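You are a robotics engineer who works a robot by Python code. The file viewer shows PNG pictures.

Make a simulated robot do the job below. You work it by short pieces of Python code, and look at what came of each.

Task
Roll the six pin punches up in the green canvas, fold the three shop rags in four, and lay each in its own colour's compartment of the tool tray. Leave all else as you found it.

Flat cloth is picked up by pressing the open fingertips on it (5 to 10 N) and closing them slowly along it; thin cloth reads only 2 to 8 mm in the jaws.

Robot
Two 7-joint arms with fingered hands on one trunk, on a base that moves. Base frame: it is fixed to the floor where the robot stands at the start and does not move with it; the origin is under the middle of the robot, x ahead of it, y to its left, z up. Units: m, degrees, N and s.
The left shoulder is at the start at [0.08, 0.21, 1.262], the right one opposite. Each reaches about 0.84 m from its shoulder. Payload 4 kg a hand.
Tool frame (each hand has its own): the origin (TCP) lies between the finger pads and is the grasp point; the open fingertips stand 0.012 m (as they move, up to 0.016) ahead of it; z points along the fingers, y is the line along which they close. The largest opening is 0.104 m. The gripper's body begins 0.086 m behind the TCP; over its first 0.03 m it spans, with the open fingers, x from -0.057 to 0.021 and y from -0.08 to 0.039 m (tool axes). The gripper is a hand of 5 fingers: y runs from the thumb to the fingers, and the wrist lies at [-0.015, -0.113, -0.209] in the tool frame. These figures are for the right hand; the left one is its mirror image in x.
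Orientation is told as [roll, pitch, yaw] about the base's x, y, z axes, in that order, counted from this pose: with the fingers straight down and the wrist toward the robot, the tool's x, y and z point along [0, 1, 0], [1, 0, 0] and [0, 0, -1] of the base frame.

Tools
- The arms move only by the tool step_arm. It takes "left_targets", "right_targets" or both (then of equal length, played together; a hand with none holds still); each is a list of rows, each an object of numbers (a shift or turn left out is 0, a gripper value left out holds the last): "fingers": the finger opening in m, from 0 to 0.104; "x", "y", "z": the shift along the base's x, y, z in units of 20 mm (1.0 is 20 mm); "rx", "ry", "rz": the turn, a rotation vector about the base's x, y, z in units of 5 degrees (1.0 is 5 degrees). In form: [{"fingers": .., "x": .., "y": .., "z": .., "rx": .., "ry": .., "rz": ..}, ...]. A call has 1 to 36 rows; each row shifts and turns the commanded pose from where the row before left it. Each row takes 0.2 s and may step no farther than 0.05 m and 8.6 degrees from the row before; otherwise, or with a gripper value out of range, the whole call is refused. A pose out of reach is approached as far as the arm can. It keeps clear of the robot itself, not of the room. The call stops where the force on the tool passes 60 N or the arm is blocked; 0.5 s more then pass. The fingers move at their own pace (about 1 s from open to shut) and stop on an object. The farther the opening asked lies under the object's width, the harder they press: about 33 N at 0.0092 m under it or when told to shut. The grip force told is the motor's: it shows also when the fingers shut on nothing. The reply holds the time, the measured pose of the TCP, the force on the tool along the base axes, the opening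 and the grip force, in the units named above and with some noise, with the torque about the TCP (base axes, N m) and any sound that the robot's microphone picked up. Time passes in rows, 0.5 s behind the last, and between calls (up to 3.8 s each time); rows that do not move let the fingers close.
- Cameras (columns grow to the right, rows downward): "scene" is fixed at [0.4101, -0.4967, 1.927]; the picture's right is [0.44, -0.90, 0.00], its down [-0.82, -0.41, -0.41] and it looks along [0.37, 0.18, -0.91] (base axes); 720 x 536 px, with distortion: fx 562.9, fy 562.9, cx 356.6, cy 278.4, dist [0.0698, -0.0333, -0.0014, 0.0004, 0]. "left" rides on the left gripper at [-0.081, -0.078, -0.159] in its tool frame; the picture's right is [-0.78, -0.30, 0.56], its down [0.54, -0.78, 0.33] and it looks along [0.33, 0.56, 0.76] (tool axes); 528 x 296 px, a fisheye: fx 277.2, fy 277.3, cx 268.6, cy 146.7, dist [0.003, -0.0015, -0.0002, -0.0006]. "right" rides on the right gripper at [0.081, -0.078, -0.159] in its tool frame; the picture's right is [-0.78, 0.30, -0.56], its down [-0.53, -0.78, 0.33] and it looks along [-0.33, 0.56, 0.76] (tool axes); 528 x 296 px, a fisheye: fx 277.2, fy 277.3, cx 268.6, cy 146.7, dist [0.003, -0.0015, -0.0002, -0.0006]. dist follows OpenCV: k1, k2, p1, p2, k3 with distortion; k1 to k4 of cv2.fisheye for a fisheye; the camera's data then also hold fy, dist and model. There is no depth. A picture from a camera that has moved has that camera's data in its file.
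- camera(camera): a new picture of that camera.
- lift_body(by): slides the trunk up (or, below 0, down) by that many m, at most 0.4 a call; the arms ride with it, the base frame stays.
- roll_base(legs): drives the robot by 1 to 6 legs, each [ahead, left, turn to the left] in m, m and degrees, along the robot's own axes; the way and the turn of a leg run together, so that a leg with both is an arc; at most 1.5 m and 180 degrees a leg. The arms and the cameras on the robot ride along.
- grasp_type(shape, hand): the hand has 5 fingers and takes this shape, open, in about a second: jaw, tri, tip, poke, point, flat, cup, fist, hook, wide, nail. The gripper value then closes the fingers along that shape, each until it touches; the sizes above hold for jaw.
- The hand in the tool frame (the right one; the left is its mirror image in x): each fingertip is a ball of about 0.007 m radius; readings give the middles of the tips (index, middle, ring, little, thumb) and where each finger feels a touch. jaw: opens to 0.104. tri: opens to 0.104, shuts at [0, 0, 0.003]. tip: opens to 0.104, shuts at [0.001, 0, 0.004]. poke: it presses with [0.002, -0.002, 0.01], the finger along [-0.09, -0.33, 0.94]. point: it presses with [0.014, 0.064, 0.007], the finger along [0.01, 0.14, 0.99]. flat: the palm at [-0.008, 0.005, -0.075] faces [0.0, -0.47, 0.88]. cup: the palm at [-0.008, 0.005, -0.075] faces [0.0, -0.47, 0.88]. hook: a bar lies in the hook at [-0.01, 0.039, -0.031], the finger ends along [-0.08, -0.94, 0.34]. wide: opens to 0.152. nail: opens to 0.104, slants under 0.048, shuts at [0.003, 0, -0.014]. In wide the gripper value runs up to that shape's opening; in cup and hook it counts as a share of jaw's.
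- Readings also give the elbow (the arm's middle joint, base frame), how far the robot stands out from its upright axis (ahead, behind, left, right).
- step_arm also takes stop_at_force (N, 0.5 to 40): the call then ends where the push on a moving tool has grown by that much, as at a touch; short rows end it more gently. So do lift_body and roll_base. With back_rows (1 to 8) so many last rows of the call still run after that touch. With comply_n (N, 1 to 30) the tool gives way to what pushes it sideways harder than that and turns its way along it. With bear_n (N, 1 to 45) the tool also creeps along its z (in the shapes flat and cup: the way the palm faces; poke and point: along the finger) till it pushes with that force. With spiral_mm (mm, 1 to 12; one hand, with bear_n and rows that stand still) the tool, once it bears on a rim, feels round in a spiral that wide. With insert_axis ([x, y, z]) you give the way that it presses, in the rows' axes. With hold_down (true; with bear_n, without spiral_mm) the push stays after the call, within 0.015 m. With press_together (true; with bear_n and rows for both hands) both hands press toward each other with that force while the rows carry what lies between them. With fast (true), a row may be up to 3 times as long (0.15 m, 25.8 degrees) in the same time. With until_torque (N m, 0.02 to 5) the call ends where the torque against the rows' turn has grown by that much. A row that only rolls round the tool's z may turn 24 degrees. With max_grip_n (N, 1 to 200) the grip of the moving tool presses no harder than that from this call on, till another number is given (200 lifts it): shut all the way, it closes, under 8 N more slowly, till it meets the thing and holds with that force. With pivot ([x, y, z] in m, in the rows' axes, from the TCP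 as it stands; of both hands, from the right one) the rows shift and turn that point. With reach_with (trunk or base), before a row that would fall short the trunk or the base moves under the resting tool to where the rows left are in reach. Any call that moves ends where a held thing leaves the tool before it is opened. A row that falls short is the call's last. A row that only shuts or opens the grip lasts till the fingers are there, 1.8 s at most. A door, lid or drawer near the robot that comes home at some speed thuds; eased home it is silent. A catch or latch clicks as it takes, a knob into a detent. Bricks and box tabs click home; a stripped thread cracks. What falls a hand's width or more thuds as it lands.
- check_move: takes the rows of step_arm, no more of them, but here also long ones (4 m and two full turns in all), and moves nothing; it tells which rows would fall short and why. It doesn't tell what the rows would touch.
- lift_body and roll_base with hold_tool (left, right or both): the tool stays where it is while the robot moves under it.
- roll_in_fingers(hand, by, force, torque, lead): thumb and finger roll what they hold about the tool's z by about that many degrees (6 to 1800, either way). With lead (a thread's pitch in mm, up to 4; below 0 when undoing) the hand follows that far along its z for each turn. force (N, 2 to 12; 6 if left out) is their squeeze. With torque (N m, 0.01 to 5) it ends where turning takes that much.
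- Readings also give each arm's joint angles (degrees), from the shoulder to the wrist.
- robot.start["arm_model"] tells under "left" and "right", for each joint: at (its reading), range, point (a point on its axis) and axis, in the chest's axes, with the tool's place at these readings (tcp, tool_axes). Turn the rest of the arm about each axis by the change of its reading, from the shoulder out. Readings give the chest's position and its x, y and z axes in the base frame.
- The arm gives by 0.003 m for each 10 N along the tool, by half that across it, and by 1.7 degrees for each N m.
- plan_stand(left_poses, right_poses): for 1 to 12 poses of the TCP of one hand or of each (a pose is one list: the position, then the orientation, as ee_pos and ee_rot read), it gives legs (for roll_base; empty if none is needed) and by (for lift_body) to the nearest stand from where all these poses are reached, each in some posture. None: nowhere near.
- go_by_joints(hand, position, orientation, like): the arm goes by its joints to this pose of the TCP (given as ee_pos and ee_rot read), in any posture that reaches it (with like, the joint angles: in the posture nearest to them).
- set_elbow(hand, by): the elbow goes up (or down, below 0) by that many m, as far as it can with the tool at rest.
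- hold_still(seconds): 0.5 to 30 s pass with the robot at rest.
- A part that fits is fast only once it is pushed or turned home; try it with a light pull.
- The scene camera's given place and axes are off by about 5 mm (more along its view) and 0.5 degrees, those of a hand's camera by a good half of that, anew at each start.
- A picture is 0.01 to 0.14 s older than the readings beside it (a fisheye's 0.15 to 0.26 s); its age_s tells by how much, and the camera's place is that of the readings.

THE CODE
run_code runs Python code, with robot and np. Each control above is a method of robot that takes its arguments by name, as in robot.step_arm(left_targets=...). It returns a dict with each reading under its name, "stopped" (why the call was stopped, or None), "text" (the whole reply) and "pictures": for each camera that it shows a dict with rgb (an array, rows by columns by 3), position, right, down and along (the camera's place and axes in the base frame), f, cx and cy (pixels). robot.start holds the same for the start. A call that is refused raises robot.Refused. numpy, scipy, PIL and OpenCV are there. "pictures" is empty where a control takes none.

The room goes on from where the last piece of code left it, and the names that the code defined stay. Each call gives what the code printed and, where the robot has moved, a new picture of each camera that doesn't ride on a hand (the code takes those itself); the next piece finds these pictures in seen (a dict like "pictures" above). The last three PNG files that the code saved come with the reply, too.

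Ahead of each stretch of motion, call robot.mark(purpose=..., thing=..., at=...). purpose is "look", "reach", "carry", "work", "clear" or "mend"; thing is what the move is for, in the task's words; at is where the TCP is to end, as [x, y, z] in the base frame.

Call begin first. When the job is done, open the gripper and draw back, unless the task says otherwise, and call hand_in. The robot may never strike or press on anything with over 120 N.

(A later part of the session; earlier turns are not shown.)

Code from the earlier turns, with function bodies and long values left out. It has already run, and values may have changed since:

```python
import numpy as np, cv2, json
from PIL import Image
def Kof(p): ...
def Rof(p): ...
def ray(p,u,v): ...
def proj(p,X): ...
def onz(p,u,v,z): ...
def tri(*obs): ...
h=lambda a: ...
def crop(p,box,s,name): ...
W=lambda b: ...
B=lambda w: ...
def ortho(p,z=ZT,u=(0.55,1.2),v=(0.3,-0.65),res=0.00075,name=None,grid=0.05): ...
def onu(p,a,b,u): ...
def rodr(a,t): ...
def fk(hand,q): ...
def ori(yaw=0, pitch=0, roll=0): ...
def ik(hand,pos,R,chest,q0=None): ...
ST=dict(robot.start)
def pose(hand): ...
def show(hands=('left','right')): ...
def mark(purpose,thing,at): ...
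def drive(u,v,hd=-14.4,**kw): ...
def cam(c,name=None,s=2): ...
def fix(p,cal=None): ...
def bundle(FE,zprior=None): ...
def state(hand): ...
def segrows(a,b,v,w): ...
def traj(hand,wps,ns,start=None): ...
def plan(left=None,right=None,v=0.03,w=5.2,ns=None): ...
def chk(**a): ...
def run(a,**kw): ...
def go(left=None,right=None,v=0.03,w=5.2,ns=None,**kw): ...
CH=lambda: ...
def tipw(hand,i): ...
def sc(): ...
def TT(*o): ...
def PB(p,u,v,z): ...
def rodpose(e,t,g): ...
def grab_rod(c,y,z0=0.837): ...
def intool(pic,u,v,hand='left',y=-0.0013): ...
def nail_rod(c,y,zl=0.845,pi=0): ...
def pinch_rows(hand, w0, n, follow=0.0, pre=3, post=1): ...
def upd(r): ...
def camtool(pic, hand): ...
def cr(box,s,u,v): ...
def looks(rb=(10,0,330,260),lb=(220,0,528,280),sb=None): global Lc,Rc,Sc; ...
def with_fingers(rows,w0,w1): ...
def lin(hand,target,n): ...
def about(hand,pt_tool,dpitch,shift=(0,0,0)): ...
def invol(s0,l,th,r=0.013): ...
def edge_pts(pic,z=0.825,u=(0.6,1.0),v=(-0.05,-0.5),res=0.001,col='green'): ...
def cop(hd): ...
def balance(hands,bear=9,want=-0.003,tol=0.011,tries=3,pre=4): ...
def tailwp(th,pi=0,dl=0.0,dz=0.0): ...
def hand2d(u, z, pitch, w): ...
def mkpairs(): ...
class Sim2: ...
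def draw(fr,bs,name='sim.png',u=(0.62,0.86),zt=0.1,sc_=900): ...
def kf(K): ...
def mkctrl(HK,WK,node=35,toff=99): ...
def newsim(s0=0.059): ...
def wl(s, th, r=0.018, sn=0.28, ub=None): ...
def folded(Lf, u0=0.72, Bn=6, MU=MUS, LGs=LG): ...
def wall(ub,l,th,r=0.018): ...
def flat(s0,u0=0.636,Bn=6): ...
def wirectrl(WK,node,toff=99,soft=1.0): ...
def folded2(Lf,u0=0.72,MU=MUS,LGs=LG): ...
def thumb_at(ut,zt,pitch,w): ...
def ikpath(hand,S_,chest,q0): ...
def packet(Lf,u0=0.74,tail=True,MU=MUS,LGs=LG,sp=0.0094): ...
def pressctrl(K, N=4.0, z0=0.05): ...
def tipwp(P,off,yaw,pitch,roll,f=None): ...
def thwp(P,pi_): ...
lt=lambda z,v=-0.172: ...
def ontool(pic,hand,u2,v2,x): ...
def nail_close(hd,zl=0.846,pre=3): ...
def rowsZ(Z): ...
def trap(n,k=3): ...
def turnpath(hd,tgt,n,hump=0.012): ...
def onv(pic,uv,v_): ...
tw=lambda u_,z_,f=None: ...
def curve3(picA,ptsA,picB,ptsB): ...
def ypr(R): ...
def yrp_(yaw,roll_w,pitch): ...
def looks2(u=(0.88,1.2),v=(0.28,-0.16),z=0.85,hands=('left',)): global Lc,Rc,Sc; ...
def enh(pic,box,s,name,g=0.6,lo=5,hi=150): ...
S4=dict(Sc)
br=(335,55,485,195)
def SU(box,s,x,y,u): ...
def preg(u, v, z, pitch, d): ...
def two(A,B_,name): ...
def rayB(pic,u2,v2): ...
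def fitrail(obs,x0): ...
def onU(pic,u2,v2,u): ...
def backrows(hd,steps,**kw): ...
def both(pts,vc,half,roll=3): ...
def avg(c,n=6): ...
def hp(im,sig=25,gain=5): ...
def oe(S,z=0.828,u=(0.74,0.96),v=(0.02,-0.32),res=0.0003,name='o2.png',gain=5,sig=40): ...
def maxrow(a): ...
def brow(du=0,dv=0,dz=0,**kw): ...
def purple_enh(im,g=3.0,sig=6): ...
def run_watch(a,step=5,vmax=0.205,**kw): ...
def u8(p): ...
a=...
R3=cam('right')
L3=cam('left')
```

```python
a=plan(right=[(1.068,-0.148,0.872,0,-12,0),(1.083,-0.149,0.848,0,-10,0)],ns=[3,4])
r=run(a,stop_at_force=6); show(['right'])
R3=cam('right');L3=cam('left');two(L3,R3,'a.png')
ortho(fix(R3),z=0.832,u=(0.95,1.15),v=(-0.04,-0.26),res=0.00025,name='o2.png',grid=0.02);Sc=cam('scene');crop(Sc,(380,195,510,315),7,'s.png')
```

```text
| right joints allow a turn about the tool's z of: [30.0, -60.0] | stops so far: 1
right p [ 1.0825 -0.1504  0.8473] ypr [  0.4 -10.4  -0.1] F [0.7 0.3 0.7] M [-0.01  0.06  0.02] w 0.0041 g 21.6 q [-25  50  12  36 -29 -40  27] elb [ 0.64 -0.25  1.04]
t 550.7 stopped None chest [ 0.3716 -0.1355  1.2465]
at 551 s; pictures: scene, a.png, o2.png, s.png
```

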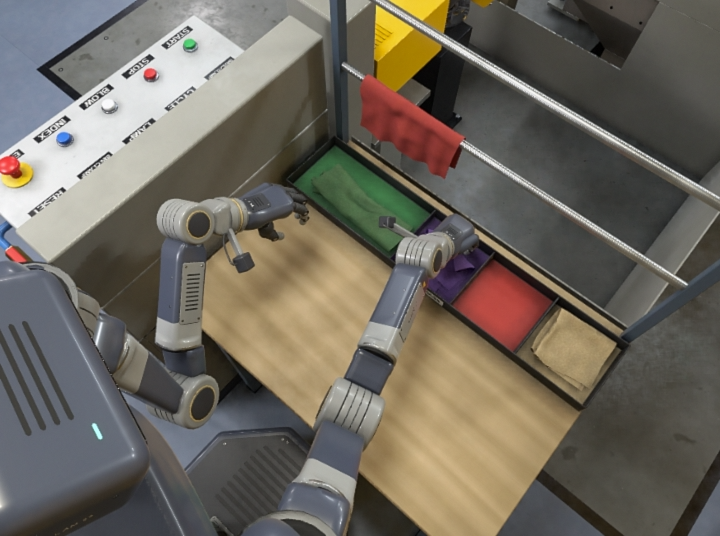

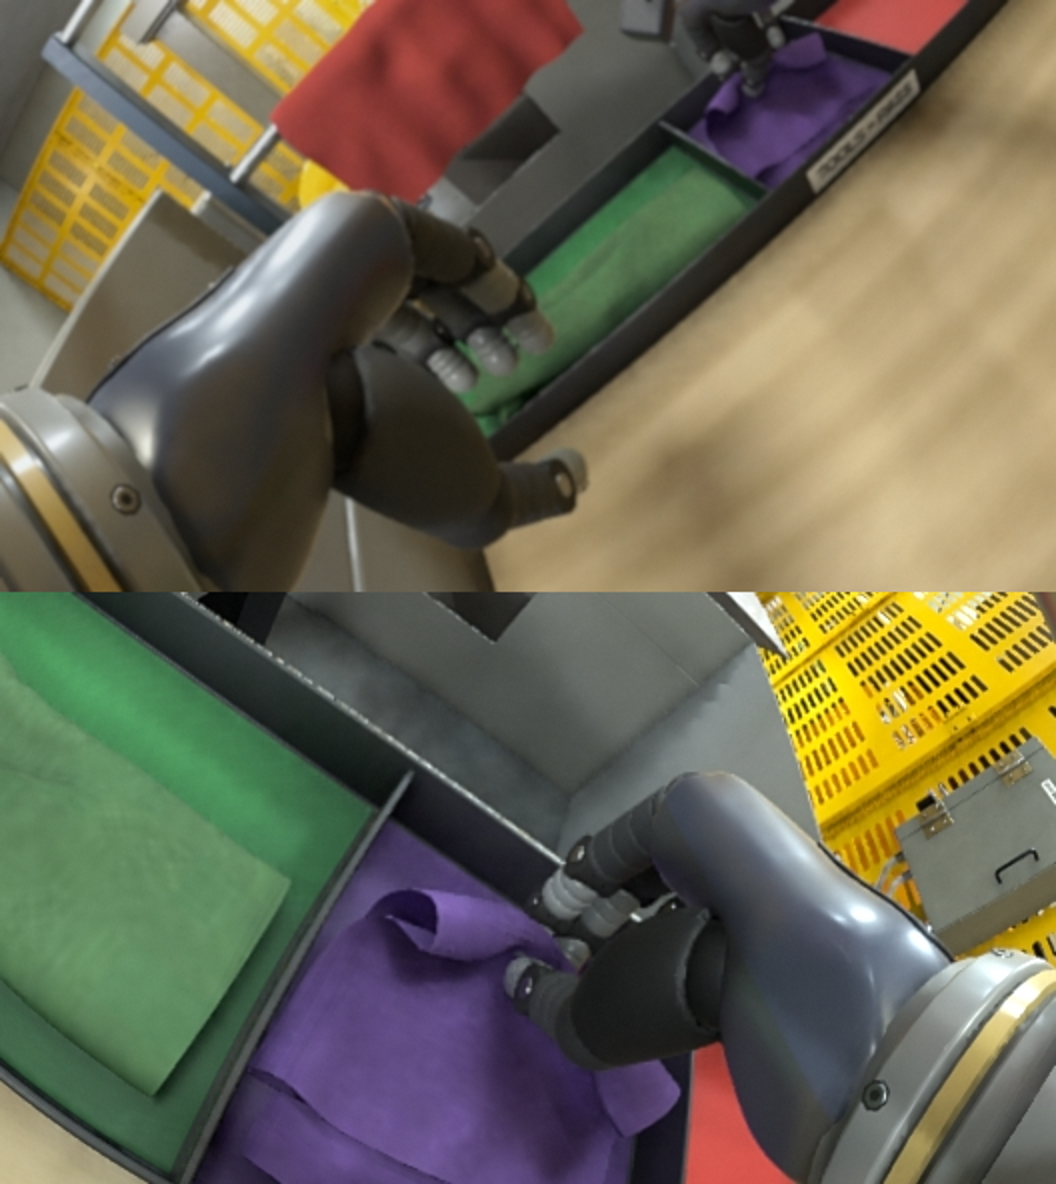

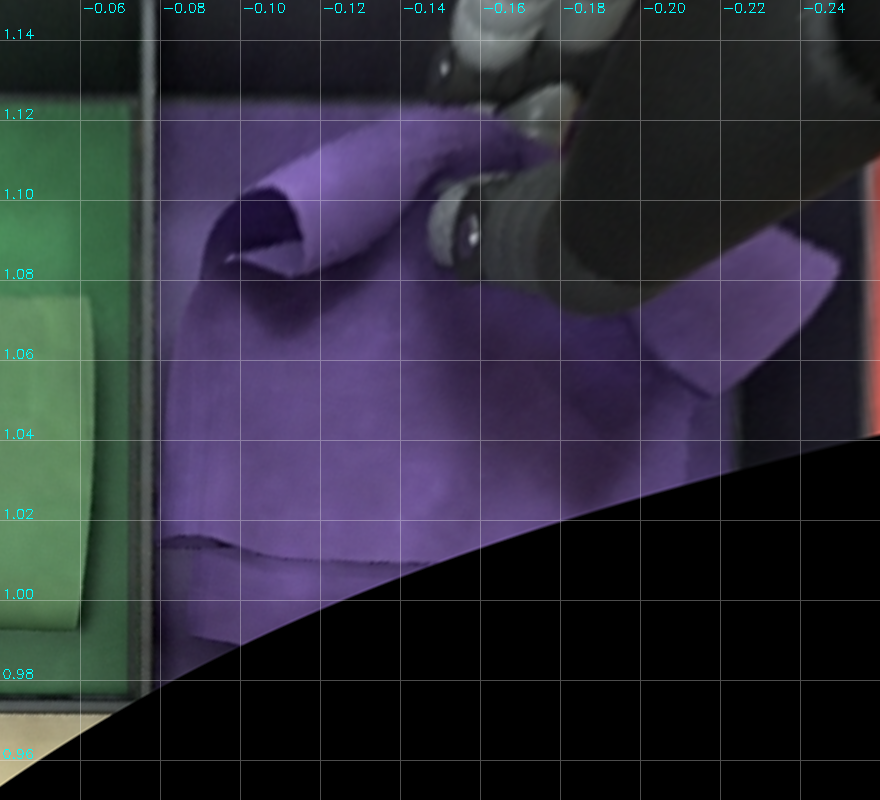

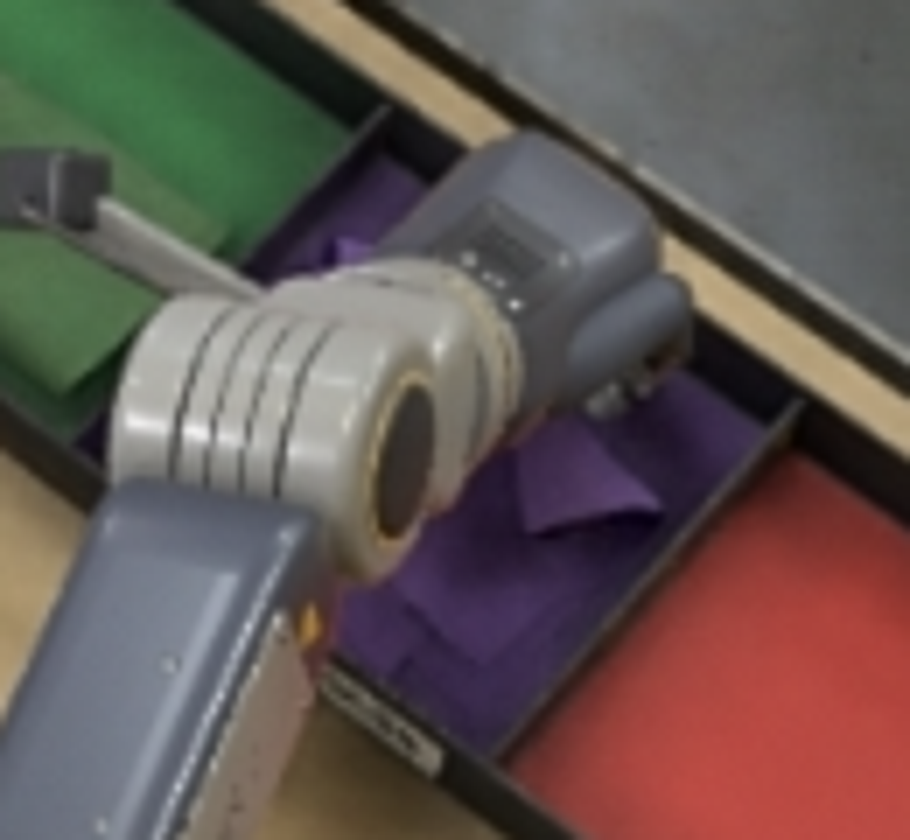

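```python
mark('work','purple shop rag: let go and lay the fold flat',(1.13,-0.152,0.862))
rows=[dict(fingers=0.014),brow(0.002,fingers=0.026)]
run({'right_targets':rows})
TO=(0,-0.0325,0.003)
a=plan(right=[tipwp((1.068,-0.152,0.842),TO,0,-35,0,0.05)],ns=[5]);print(maxrow(a))
r=run(a,stop_at_force=6); show(['right'])
R3=cam('right');L3=cam('left');two(L3,R3,'a.png');Sc=cam('scene');crop(Sc,(380,195,510,315),7,'s.png')
```

```text
| right joints allow a turn about the tool's z of: [30.0, -60.0] | stops so far: 1
(np.float64(5.7), np.float64(7.3))
  | right joints allow a turn about the tool's z of: [50.0, 0.0] | stops so far: 1
right p [ 1.0938 -0.1527  0.8635] ypr [ -0.1 -34.8   0.1] F [-0.  -0.7  0.2] M [ 0.   -0.02  0.04] w 0.0494 g 0.0 q [-27  38   9  44 -67 -22  67] elb [ 0.6  -0.27  1.  ]
t 553.8 stopped None chest [ 0.3714 -0.1355  1.2465]
at 554 s; pictures: scene, a.png, s.png
```

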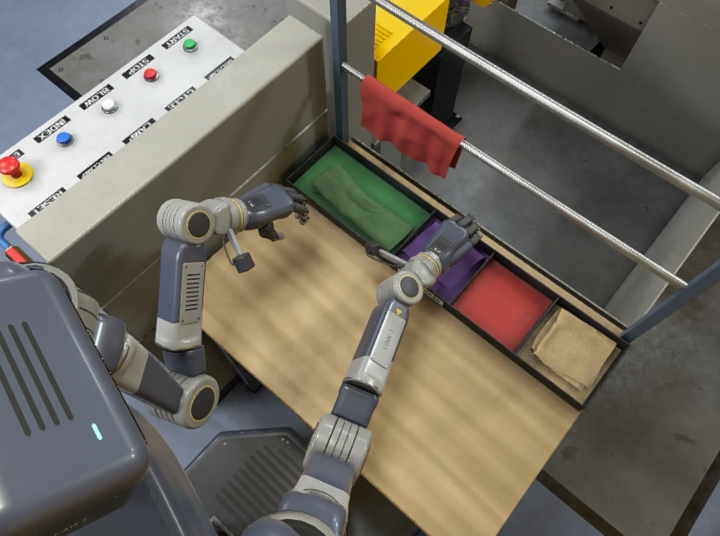

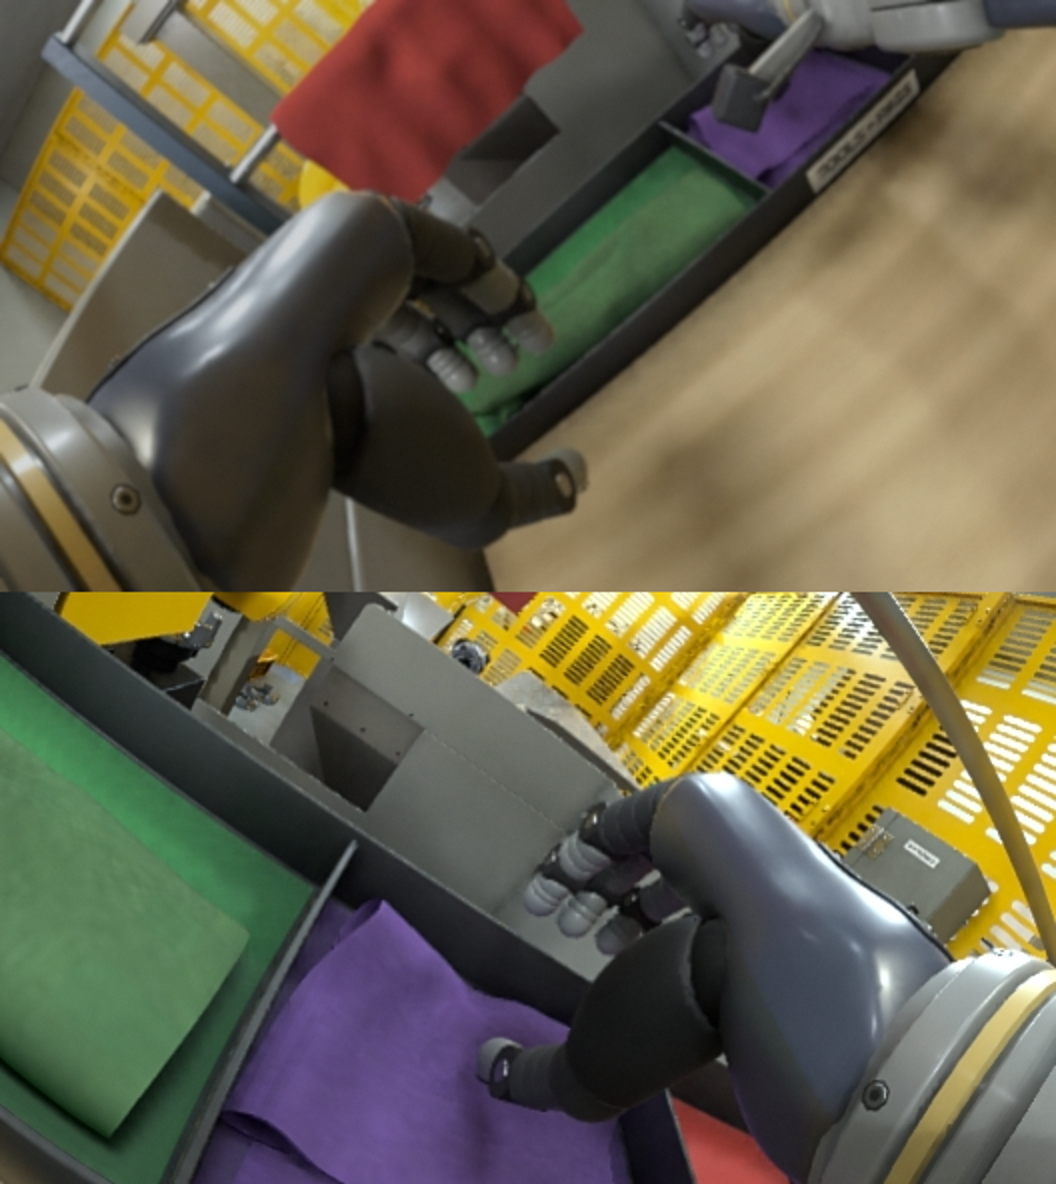

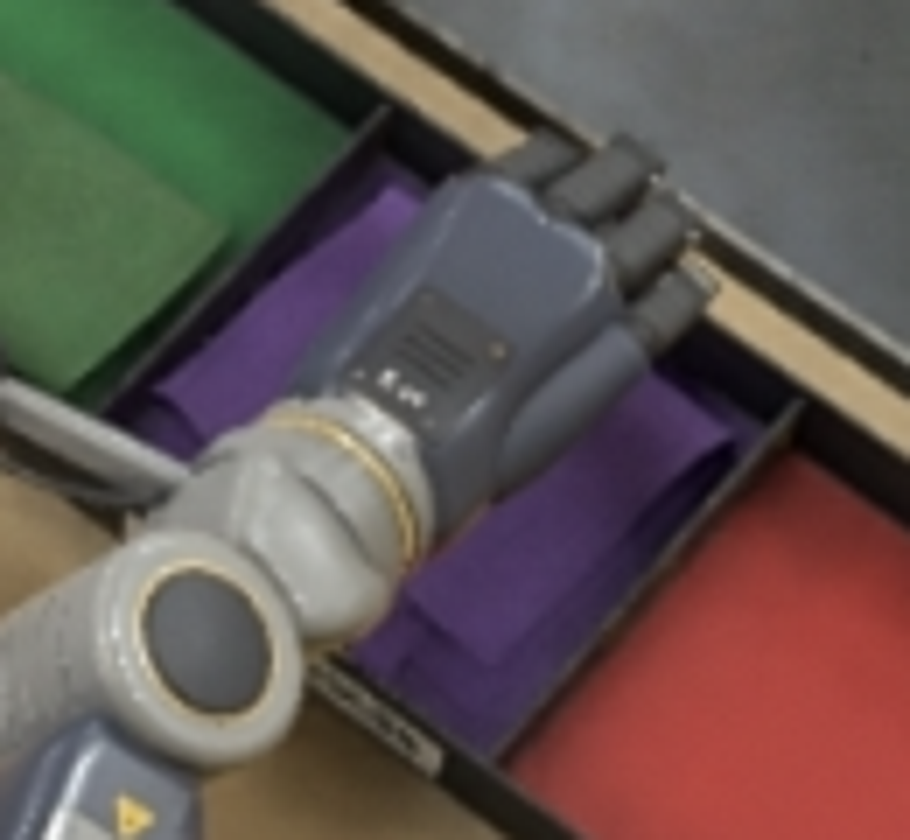

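```python
crop(L3,(120,0,310,120),6,'l.png')
print('front R',TT((S4,*cr(br,7,768,865)),(L3,582,30)))
print('front L',TT((S4,*cr(br,7,180,490)),(L3,418,203)))
print('top L',TT((S4,*cr(br,7,200,165)),(L3,275,130)),onU(L3,272,122,1.151))
for u in (1.135,1.145,1.155): 
    P=SU(br,7,180,490,u);print(np.round(P,3),proj(fix(L3),W(P)[None])*2+0.5)
```

```text
front R (array([ 1.1456, -0.0732,  0.9574]), [0.0006, 0.0006])
front L (array([1.1354, 0.1319, 0.9538]), [0.0138, 0.0138])
top L (array([1.1529, 0.1538, 1.0726]), [0.0002, 0.0002]) [1.151  0.15   1.0789]
[1.135 0.144 0.96 ] [[386.3751 215.3132]]
[1.145 0.153 0.944] [[392.5653 228.4604]]
[1.155 0.161 0.929] [[398.3719 240.6942]]
at 554 s; pictures: l.png
```

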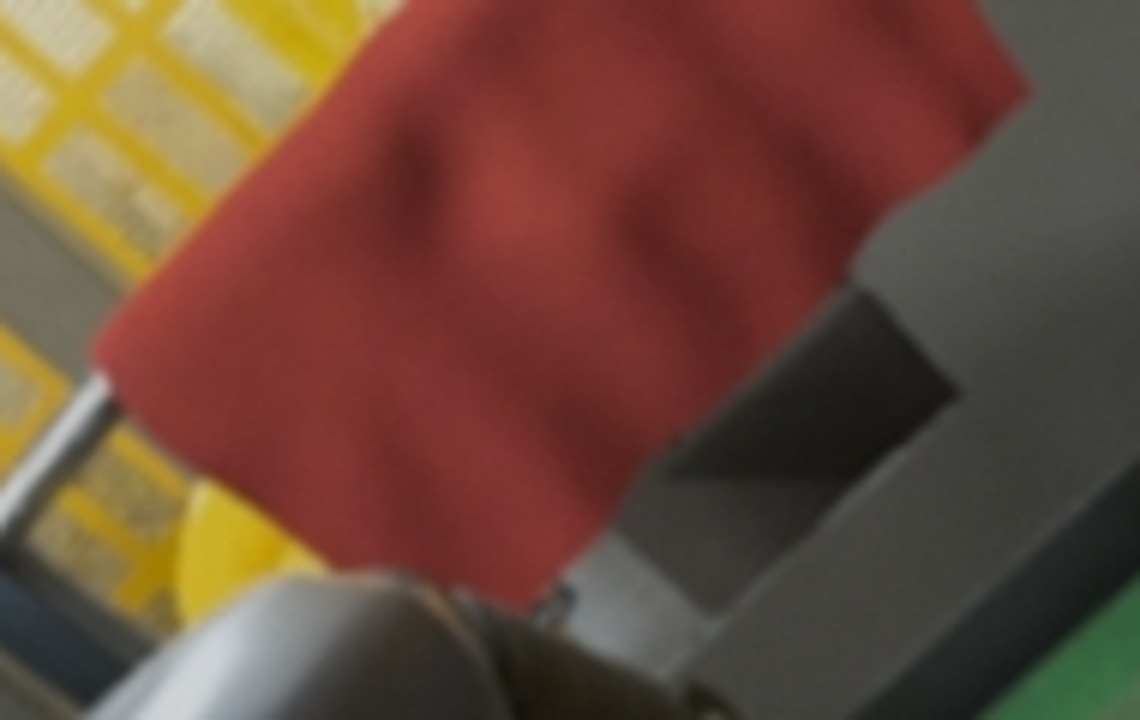

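```python
def moved(pic,hand,s_):
    p,R=pose(hand);R2=ori(*s_[3:]);T=R2@R.T;q=dict(pic)
    q['position']=W(T@(B(np.array(pic['position']))-p)+np.array(s_[:3]))
    for k in ('right','down','along'): q[k]=W(T@B(np.array(pic[k])))
    return q
La=moved(L3,'left',(0.7906,0.021,0.896,-12,-10,0));Lb=moved(L3,'left',(0.8293,-0.008,0.8893,-9.7,-9.7,-0.2))
print(TT((S4,*cr(br,7,180,490)),(La,265,167)),TT((S4,*cr(br,7,180,490)),(Lb,236,192)))
```

```text
(array([1.1444, 0.149 , 0.9456]), [0.0027, 0.0027]) (array([1.1416, 0.1494, 0.9497]), [0.0003, 0.0003])
at 554 s; pictures: none, as the robot has not moved
```

```python
mark('reach','red shop rag',(1.151,0.033,1.072))
Lw=[(0.92,0.10,1.02,-8,-28,0,0.038),(1.02,0.125,1.075,-3,-47,0),(*preg(1.151,0.134,1.072,-62,0.05),0,-60,0)]
Rw=[(1.06,-0.15,0.935,0,-36,2,0.038),(1.06,-0.105,1.04,0,-48,6),(*preg(1.152,-0.069,1.0735,-62,0.05),0,-60,9)]
a=plan(left=Lw,right=Rw,ns=[4,4,5]);print(maxrow(a)); chk(**a)
for q,ep,er,pts in ikpath('left',[x[:6] for x in Lw]+[(1.151,0.134,1.072,0,-62,0)],CH(),ST['left_joint angles']): print(np.round(q),round(ep,1),np.round(pts[3],3),np.round(pts[5],3))
r=run({k:x[:8] for k,x in a.items()});show(['left','right'])
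L1=cam('left');R1=cam('right');S1=cam('scene')
if not r['stopped'] and B(ST['left_elbow'])[1]<0.12:
    r=run({k:x[8:] for k,x in a.items()});show(['left','right'])
L2=cam('left');R2=cam('right');Sc=cam('scene');two(L2,R2,'b.png');two(L1,R1,'a.png')
```

```text
(np.float64(32.3), np.float64(5.4))
13 rows: every row is in reach
left fingertips at the last pose, as now bent (base frame): [[1.121, -0.155, 1.114], [1.125, -0.139, 1.114], [1.126, -0.121, 1.116], [1.12, -0.105, 1.124], [1.097, -0.143, 1.07]]
right fingertips at the last pose, as now bent (base frame): [[1.074, -0.341, 1.124], [1.072, -0.358, 1.123], [1.067, -0.375, 1.124], [1.056, -0.389, 1.131], [1.041, -0.339, 1.068]]
[-40.  30.  66. 112.  14. -73. -43.] 0.0 [ 0.546 -0.029  0.982] [0.726 0.142 1.151]
[-32.  38.  63.  97.  25. -51. -55.] 0.0 [ 0.593 -0.034  1.006] [0.791 0.152 1.135]
[-23.  45.  57.  75.  48. -33. -80.] 0.0 [ 0.632 -0.02   1.028] [0.869 0.149 1.102]
[ -17.   50.   57.   59.   65.  -30. -103.] 0.0 [ 0.657 -0.008  1.047] [0.913 0.149 1.07 ]
  | left joints allow a turn about the tool's z of: [220.0, -70.0] | right joints allow a turn about the tool's z of: [140.0, -220.0] | stops so far: 1
left p [1.0201 0.1225 1.0737] ypr [ -2.8 -47.6   0.1] F [-0.4 -0.8  0.7] M [-0.02 -0.    0.05] w 0.0385 g 0.1 q [-32  38  63  98  26 -50 -55] elb [ 0.59 -0.03  1.  ]
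right p [ 1.06   -0.1074  1.0406] ypr [ -0.4 -47.9   6.1] F [ 0.1 -0.7  0.8] M [0.01 0.   0.  ] w 0.0369 g 0.1 q [-32  34   6  74 -48 -31  46] elb [ 0.57 -0.26  0.99]
t 556.6 stopped None chest [ 0.3715 -0.1357  1.2455]
  | left joints allow a turn about the tool's z of: [290.0, -330.0] | right joints allow a turn about the tool's z of: [120.0, 0.0] | stops so far: 1
left p [1.1078 0.1343 1.0936] ypr [  0.3 -60.1  -0.2] F [ 0.3  0.6 -0.6] M [-0.02 -0.   -0.04] w 0.0385 g 0.0 q [-22  44  55  76  49 -32 -79] elb [ 0.63 -0.02  1.02]
right p [ 1.1077 -0.0707  1.0982] ypr [ -0.2 -60.    9.2] F [-0.1  0.3 -0.4] M [-0.04 -0.03 -0.02] w 0.0369 g 0.1 q [-34  44  10  59 -82 -18  76] elb [ 0.61 -0.24  1.02]
t 558.6 stopped None chest [ 0.372  -0.1354  1.2459]
at 559 s; pictures: scene, b.png, a.png
```

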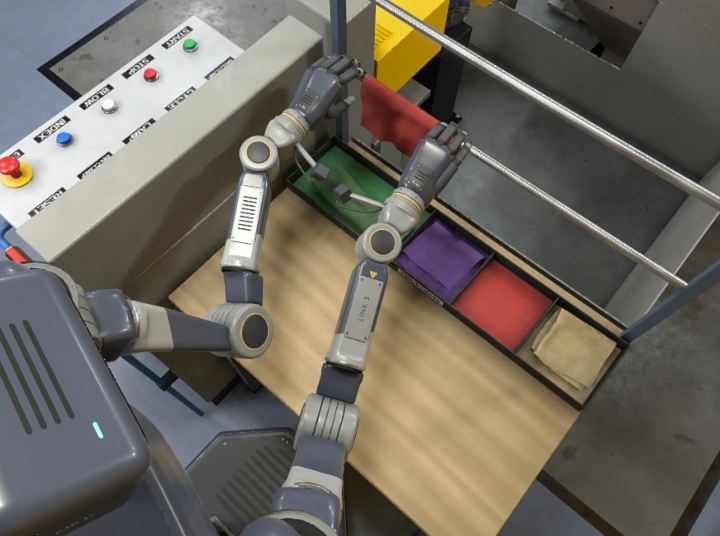

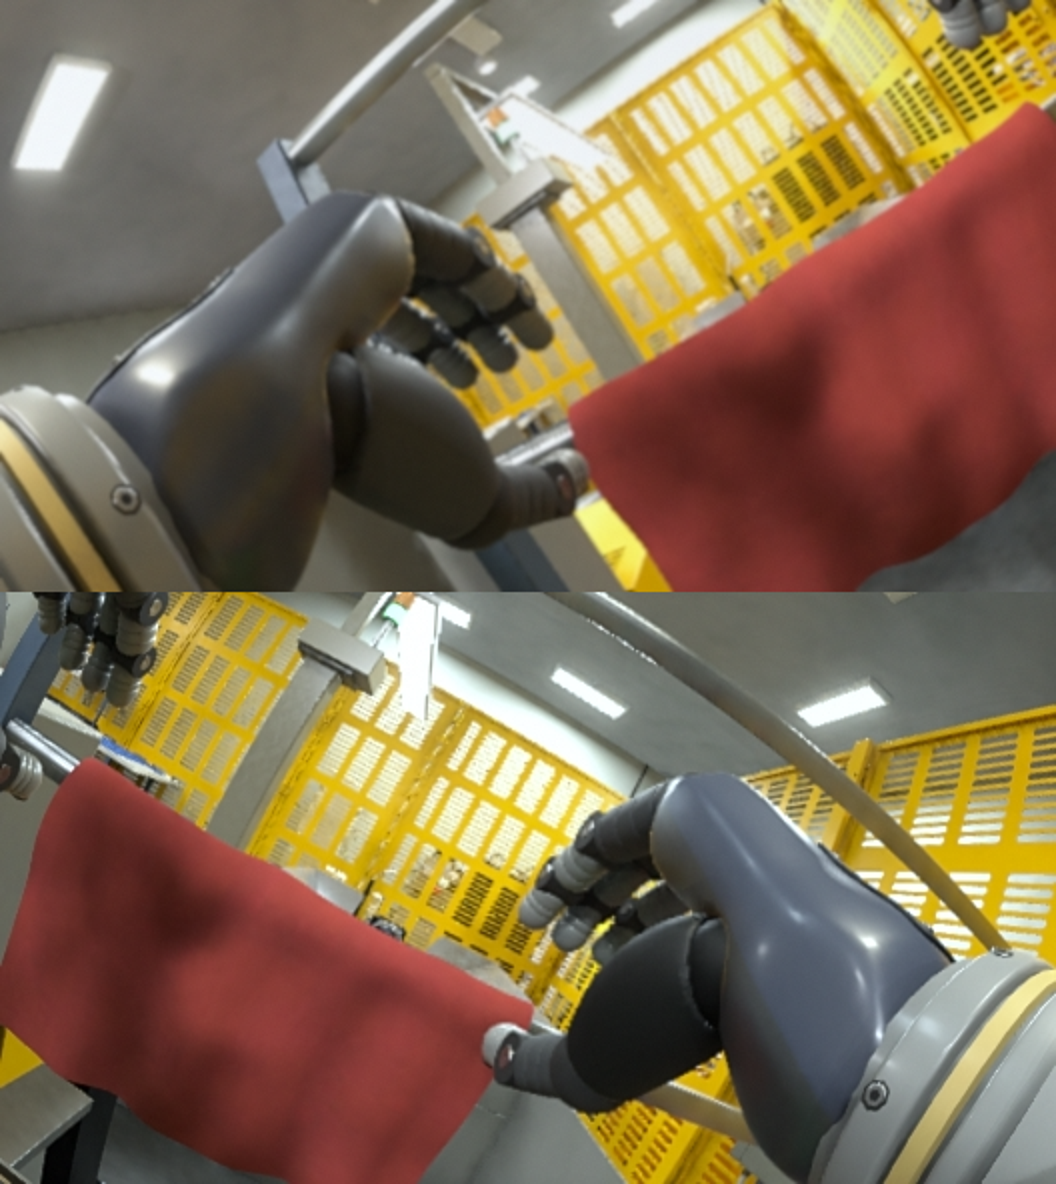

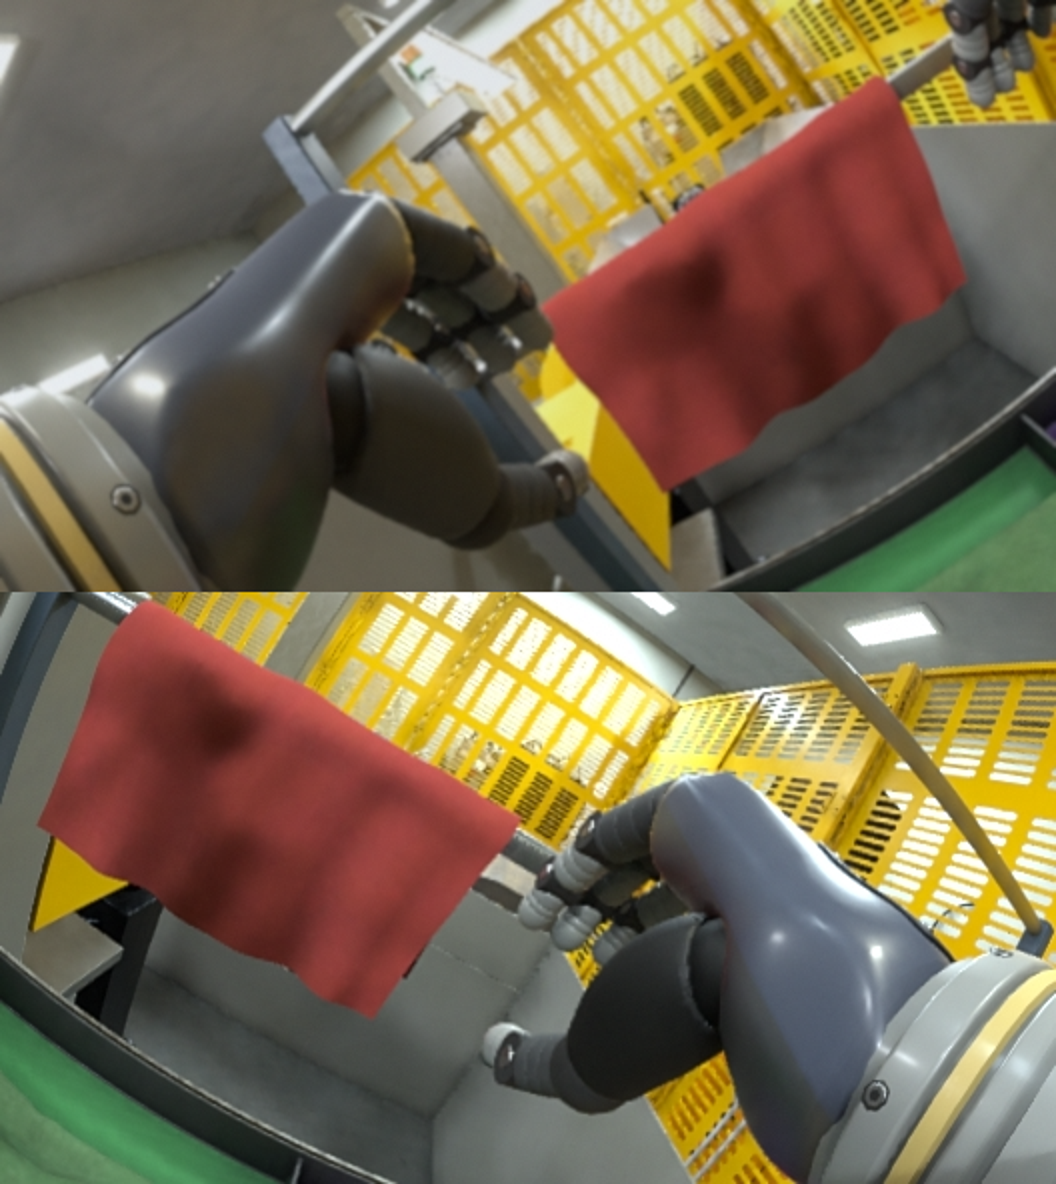

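```python
for pic,p in [(L2,(568,410)),(R2,(90,164)),(L2,(1027,100)),(R2,(532,414))]: print(np.round(onU(pic,*p,1.151),4))
print('front L',TT((S4,*cr(br,7,180,490)),(L1,665,490),(R1,38,232)),'front R',TT((S4,*cr(br,7,768,865)),(L1,966,282),(R1,374,427)),'back R',TT((S4,*cr(br,7,835,797)),(R1,407,386)))
print('edges L',[np.round(onU(L2,*p,1.141),3) for p in [(585,470),(620,520)]],'R',[np.round(onU(R2,*p,1.141),3) for p in [(490,490),(455,545)]])
print('post',np.round(onU(R2,5,135,1.151),3))
SA=avg('scene',8)
raw=ortho(fix(SA),z=0.832,u=(0.95,1.15),v=(-0.04,-0.26),res=0.00022,grid=0)
def stretch(raw,name,lo=None,hi=None):
    x=raw.astype(np.float32);lo=np.percentile(x,3) if lo is None else lo;hi=np.percentile(x,90) if hi is None else hi
    Image.fromarray((np.clip((x-lo)/(hi-lo),0,1)*255).astype(np.uint8)).save(name)
stretch(raw,'o2.png',20,140)
ortho(fix(u8(SA)),z=0.832,u=(0.95,1.15),v=(-0.04,-0.58),res=0.0005,name='s.png',grid=0.02)
```

```text
[1.151  0.1506 1.0807]
[1.151  0.1484 1.0815]
[ 1.151  -0.0859  1.0835]
[ 1.151  -0.0903  1.0817]
front L (array([1.144 , 0.1521, 0.9441]), [0.001, 0.0017, 0.0013]) front R (array([ 1.1459, -0.0748,  0.9529]), [0.0027, 0.0017, 0.0014]) back R (array([ 1.1629, -0.0816,  0.9769]), [0.0014, 0.0014])
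edges L [array([1.141, 0.154, 1.056]), array([1.141, 0.153, 1.03 ])] R [array([ 1.141, -0.087,  1.044]), array([ 1.141, -0.085,  1.013])]
post [1.151 0.213 1.069]
at 559 s; pictures: o2.png, s.png
```

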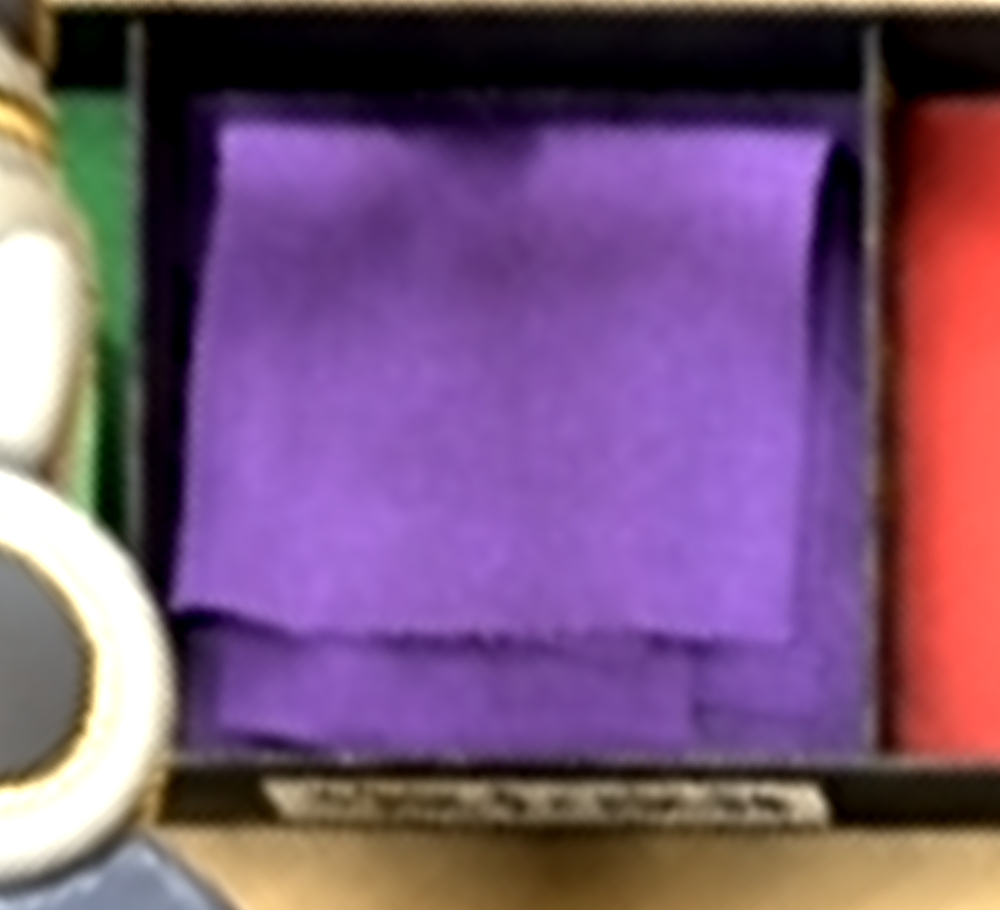

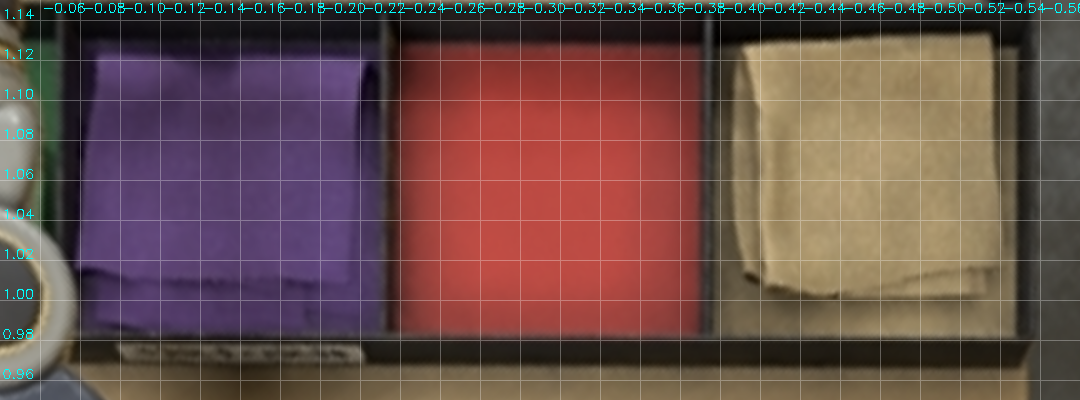

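```python
mark('work','red shop rag: pinch its middle line off the rail',(1.15,0.033,1.073))
a=plan(left=[(*preg(1.149,0.134,1.0715,-62,0.026),0,-62,0),(1.149,0.134,1.0715,0,-62,0)],
       right=[(*preg(1.1515,-0.069,1.0745,-62,0.026),0,-62,8),(1.1515,-0.069,1.0745,0,-62,8)],ns=[3,3])
chk(**a)
r=run(a,stop_at_force=6); show(['left','right'])
if not r['stopped']:
    rows=[dict(fingers=0.028),dict(fingers=0.018),dict(fingers=0.0),dict(x=0.0),dict(x=0.0)]
    r=run({'left_targets':[dict(x) for x in rows],'right_targets':[dict(x) for x in rows]},max_grip_n=9); show(['left','right'])
for hd in ('left','right'): print(ST[hd+'_fingertips'],ST.get(hd+'_touch'))
L3=cam('left');R3=cam('right');two(L3,R3,'a.png')
```

```text
6 rows: every row is in reach
left fingertips at the last pose, as now bent (base frame): [[1.16, -0.166, 1.093], [1.164, -0.149, 1.093], [1.165, -0.132, 1.095], [1.159, -0.116, 1.102], [1.137, -0.154, 1.047]]
right fingertips at the last pose, as now bent (base frame): [[1.114, -0.35, 1.096], [1.112, -0.366, 1.095], [1.106, -0.383, 1.096], [1.095, -0.397, 1.103], [1.088, -0.35, 1.049]]
  | left joints allow a turn about the tool's z of: [190.0, -330.0] | right joints allow a turn about the tool's z of: [60.0, -40.0] | stops so far: 1
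left p [1.1489 0.1341 1.0712] ypr [  0.4 -62.4  -0.1] F [-0.3  0.4  0.6] M [-0.01  0.01 -0.01] w 0.0385 g 0.0 q [ -15   47   51   61   68  -28 -100] elb [ 0.65 -0.    1.04]
right p [ 1.1523 -0.0663  1.0723] ypr [ -0.  -61.9   7.9] F [ 0.8 -0.1 -0.7] M [-0.    0.02 -0.01] w 0.0369 g 0.1 q [ -25   52   -6   39 -106  -24  113] elb [ 0.65 -0.26  1.04]
t 561.8 stopped None chest [ 0.3725 -0.1357  1.2475]
  | left_mean force: [-0.71, 0.07, 0.84] | left_touch: [-, -, [0.0279, 0.0058, 0.0023], -, [0.0013, -0.0089, 0.0046]] | right_mean force: [-0.46, 0.2, -0.06] | right_touch: [-, -, -, -, [-0.0004, -0.0095, 0.002]] | left joints allow a turn about the tool's z of: [190.0, -330.0] | right joints allow a turn about the tool's z of: [60.0, -40.0] | stops so far: 1
left p [1.1475 0.1342 1.0735] ypr [  0.  -62.6   0.2] F [-3.8 -0.8  2.3] M [ 0.04  0.04 -0.07] w 0.0052 g 8.4 q [ -16   47   51   61   68  -28 -100] elb [0.65 0.   1.03]
right p [ 1.153  -0.0662  1.0732] ypr [  0.3 -61.9   7.8] F [ 0.   1.  -0.8] M [-0.02 -0.    0.01] w 0.0185 g 9.0 q [ -25   52   -6   39 -106  -23  113] elb [ 0.65 -0.26  1.04]
t 565.0 stopped None chest [ 0.372  -0.1359  1.2475]
[[-0.0062, 0.0137, 0.0052], [0.011, 0.0151, 0.005], [0.0282, 0.0122, -0.0001], [0.0428, 0.0058, -0.0112], [0.0009, -0.0161, 0.0042]] [None, None, [0.0279, 0.0058, 0.0023], None, [0.0013, -0.0089, 0.0046]]
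[[0.0051, 0.0138, 0.0028], [-0.0107, 0.0139, 0.003], [-0.0283, 0.0129, 0.0016], [-0.0431, 0.0125, -0.0106], [0.0001, -0.0185, 0.003]] [None, None, None, None, [-0.0004, -0.0095, 0.002]]
at 565 s; pictures: scene, a.png
```

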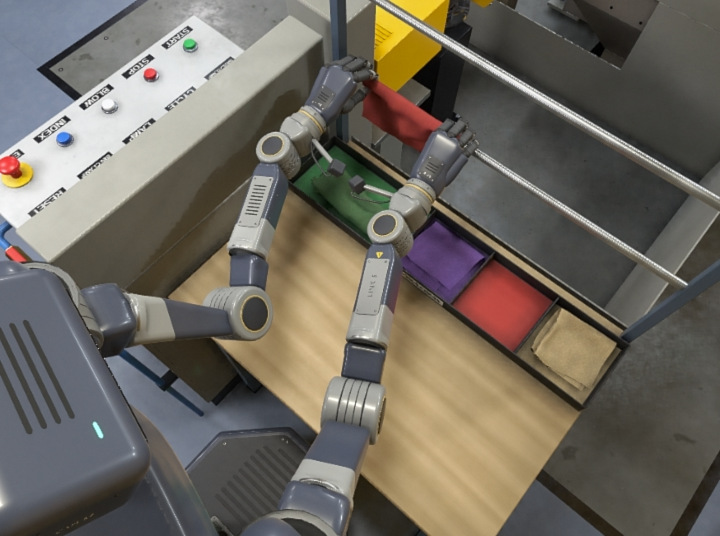

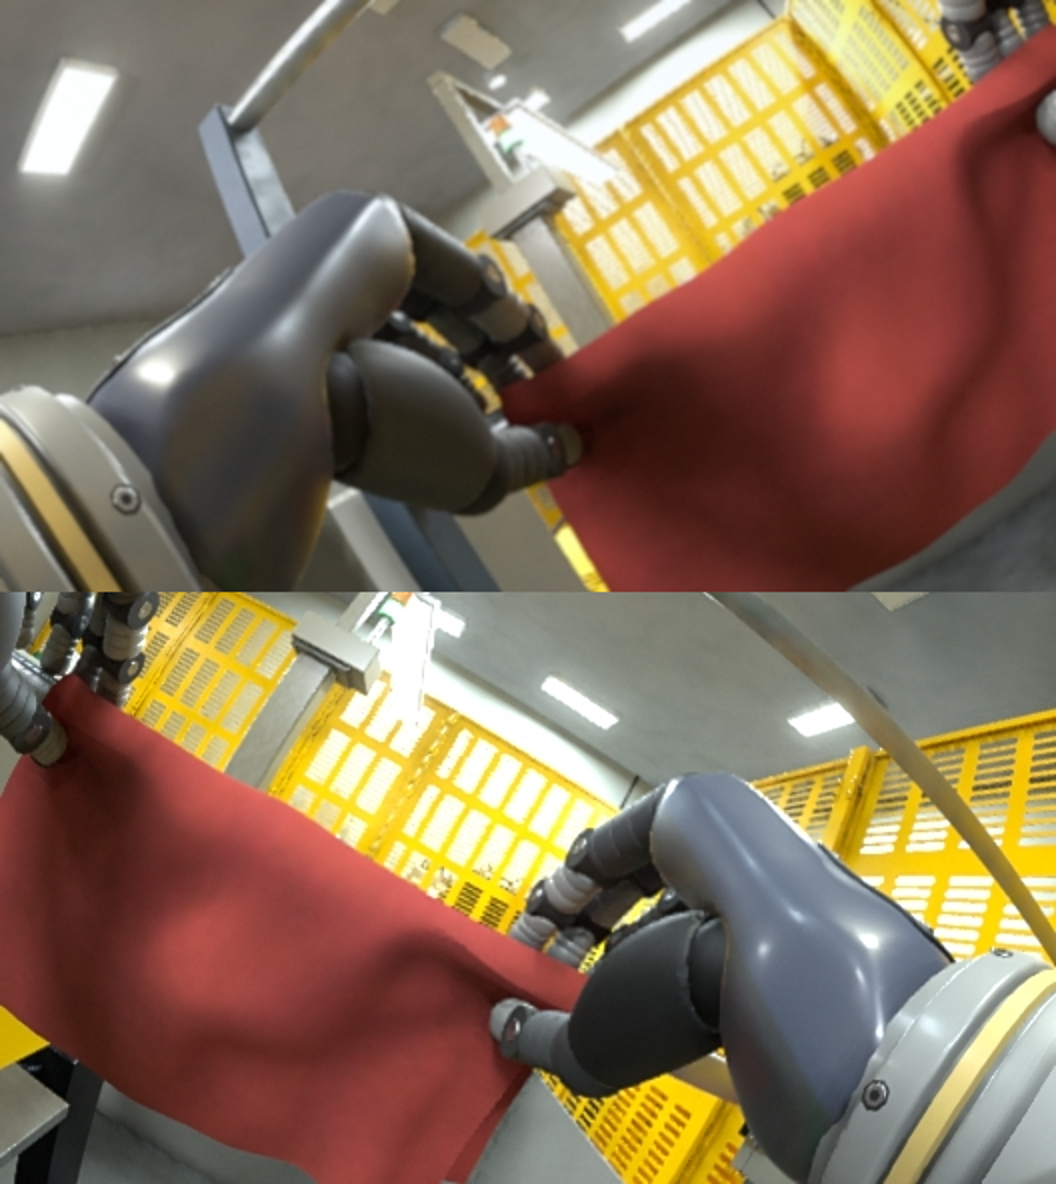

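```python
st=[0.003]*7+[0.0]*2
r=run({hd+'_targets':backrows(hd,st) for hd in ('left','right')}); show(['left','right'])
for hd in ('left','right'): print(ST[hd+'_fingertips'],ST.get(hd+'_touch'))
L3=cam('left');R3=cam('right');two(L3,R3,'a.png')
pts=[(1.075,1.10,-56),(1.0,1.085,-44),(0.95,1.0,-28),(0.938,0.935,-20)]
vc=[0.028,0.0,-0.085,-0.12];half=0.1025
Lw=[(u,v+half,z,0,p,r_) for (u,z,p),v,r_ in zip(pts,vc,(-1,-2,-3,-4))];Rw=[(u,v-half,z,0,p,r_) for (u,z,p),v,r_ in zip(pts,vc,(8,7,6,5))]
lay=both([(0.922,0.916,-20),(0.89,0.903,-20),(0.85,0.872,-22),(0.81,0.843,-25)],[-0.12]*4,0.1022,roll=4.5)
a=plan(left=Lw+lay['left'],right=Rw+lay['right'],ns=[4,4,6,4,2,2,4,4]);print(maxrow(a));chk(**a)
```

```text
| left_mean force: [0.16, -0.18, 0.01] | right_mean force: [0.23, 0.27, 0.04] | left joints allow a turn about the tool's z of: [290.0, -330.0] | right joints allow a turn about the tool's z of: [80.0, -160.0] | stops so far: 1
left p [1.1316 0.1345 1.0808] ypr [  0.3 -62.5  -0.1] F [-0.4  0.3 -0.8] M [-0.02 -0.    0.03] w 0.0028 g 8.8 q [-18  44  51  67  63 -28 -92] elb [ 0.64 -0.    1.02]
right p [ 1.1328 -0.072   1.0856] ypr [  0.1 -61.8   7.9] F [0.5 0.4 0.5] M [-0.01  0.01  0.  ] w 0.0078 g 8.8 q [ -28   48    2   49 -101  -20  100] elb [ 0.63 -0.25  1.03]
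t 569.5 stopped None chest [ 0.3724 -0.1358  1.2475]
[[-0.0062, 0.0088, 0.0043], [0.0111, 0.0095, 0.0033], [0.0282, 0.0111, -0.001], [0.0428, 0.0058, -0.0112], [-0.0006, -0.0064, 0.0021]] None
[[0.0065, 0.0088, 0.0037], [-0.0111, 0.0101, 0.0032], [-0.0283, 0.006, -0.0006], [-0.0423, 0.0079, -0.0116], [0.0003, -0.0059, 0.0014]] None
(np.float64(24.5), np.float64(3.4))
30 rows: every row is in reach
left fingertips at the last pose, as now bent (base frame): [[0.787, -0.227, 0.845], [0.791, -0.211, 0.843], [0.796, -0.194, 0.847], [0.791, -0.176, 0.854], [0.774, -0.219, 0.84]]
right fingertips at the last pose, as now bent (base frame): [[0.74, -0.412, 0.842], [0.737, -0.429, 0.842], [0.728, -0.444, 0.842], [0.721, -0.459, 0.852], [0.724, -0.414, 0.838]]
at 571 s; pictures: scene, a.png
```

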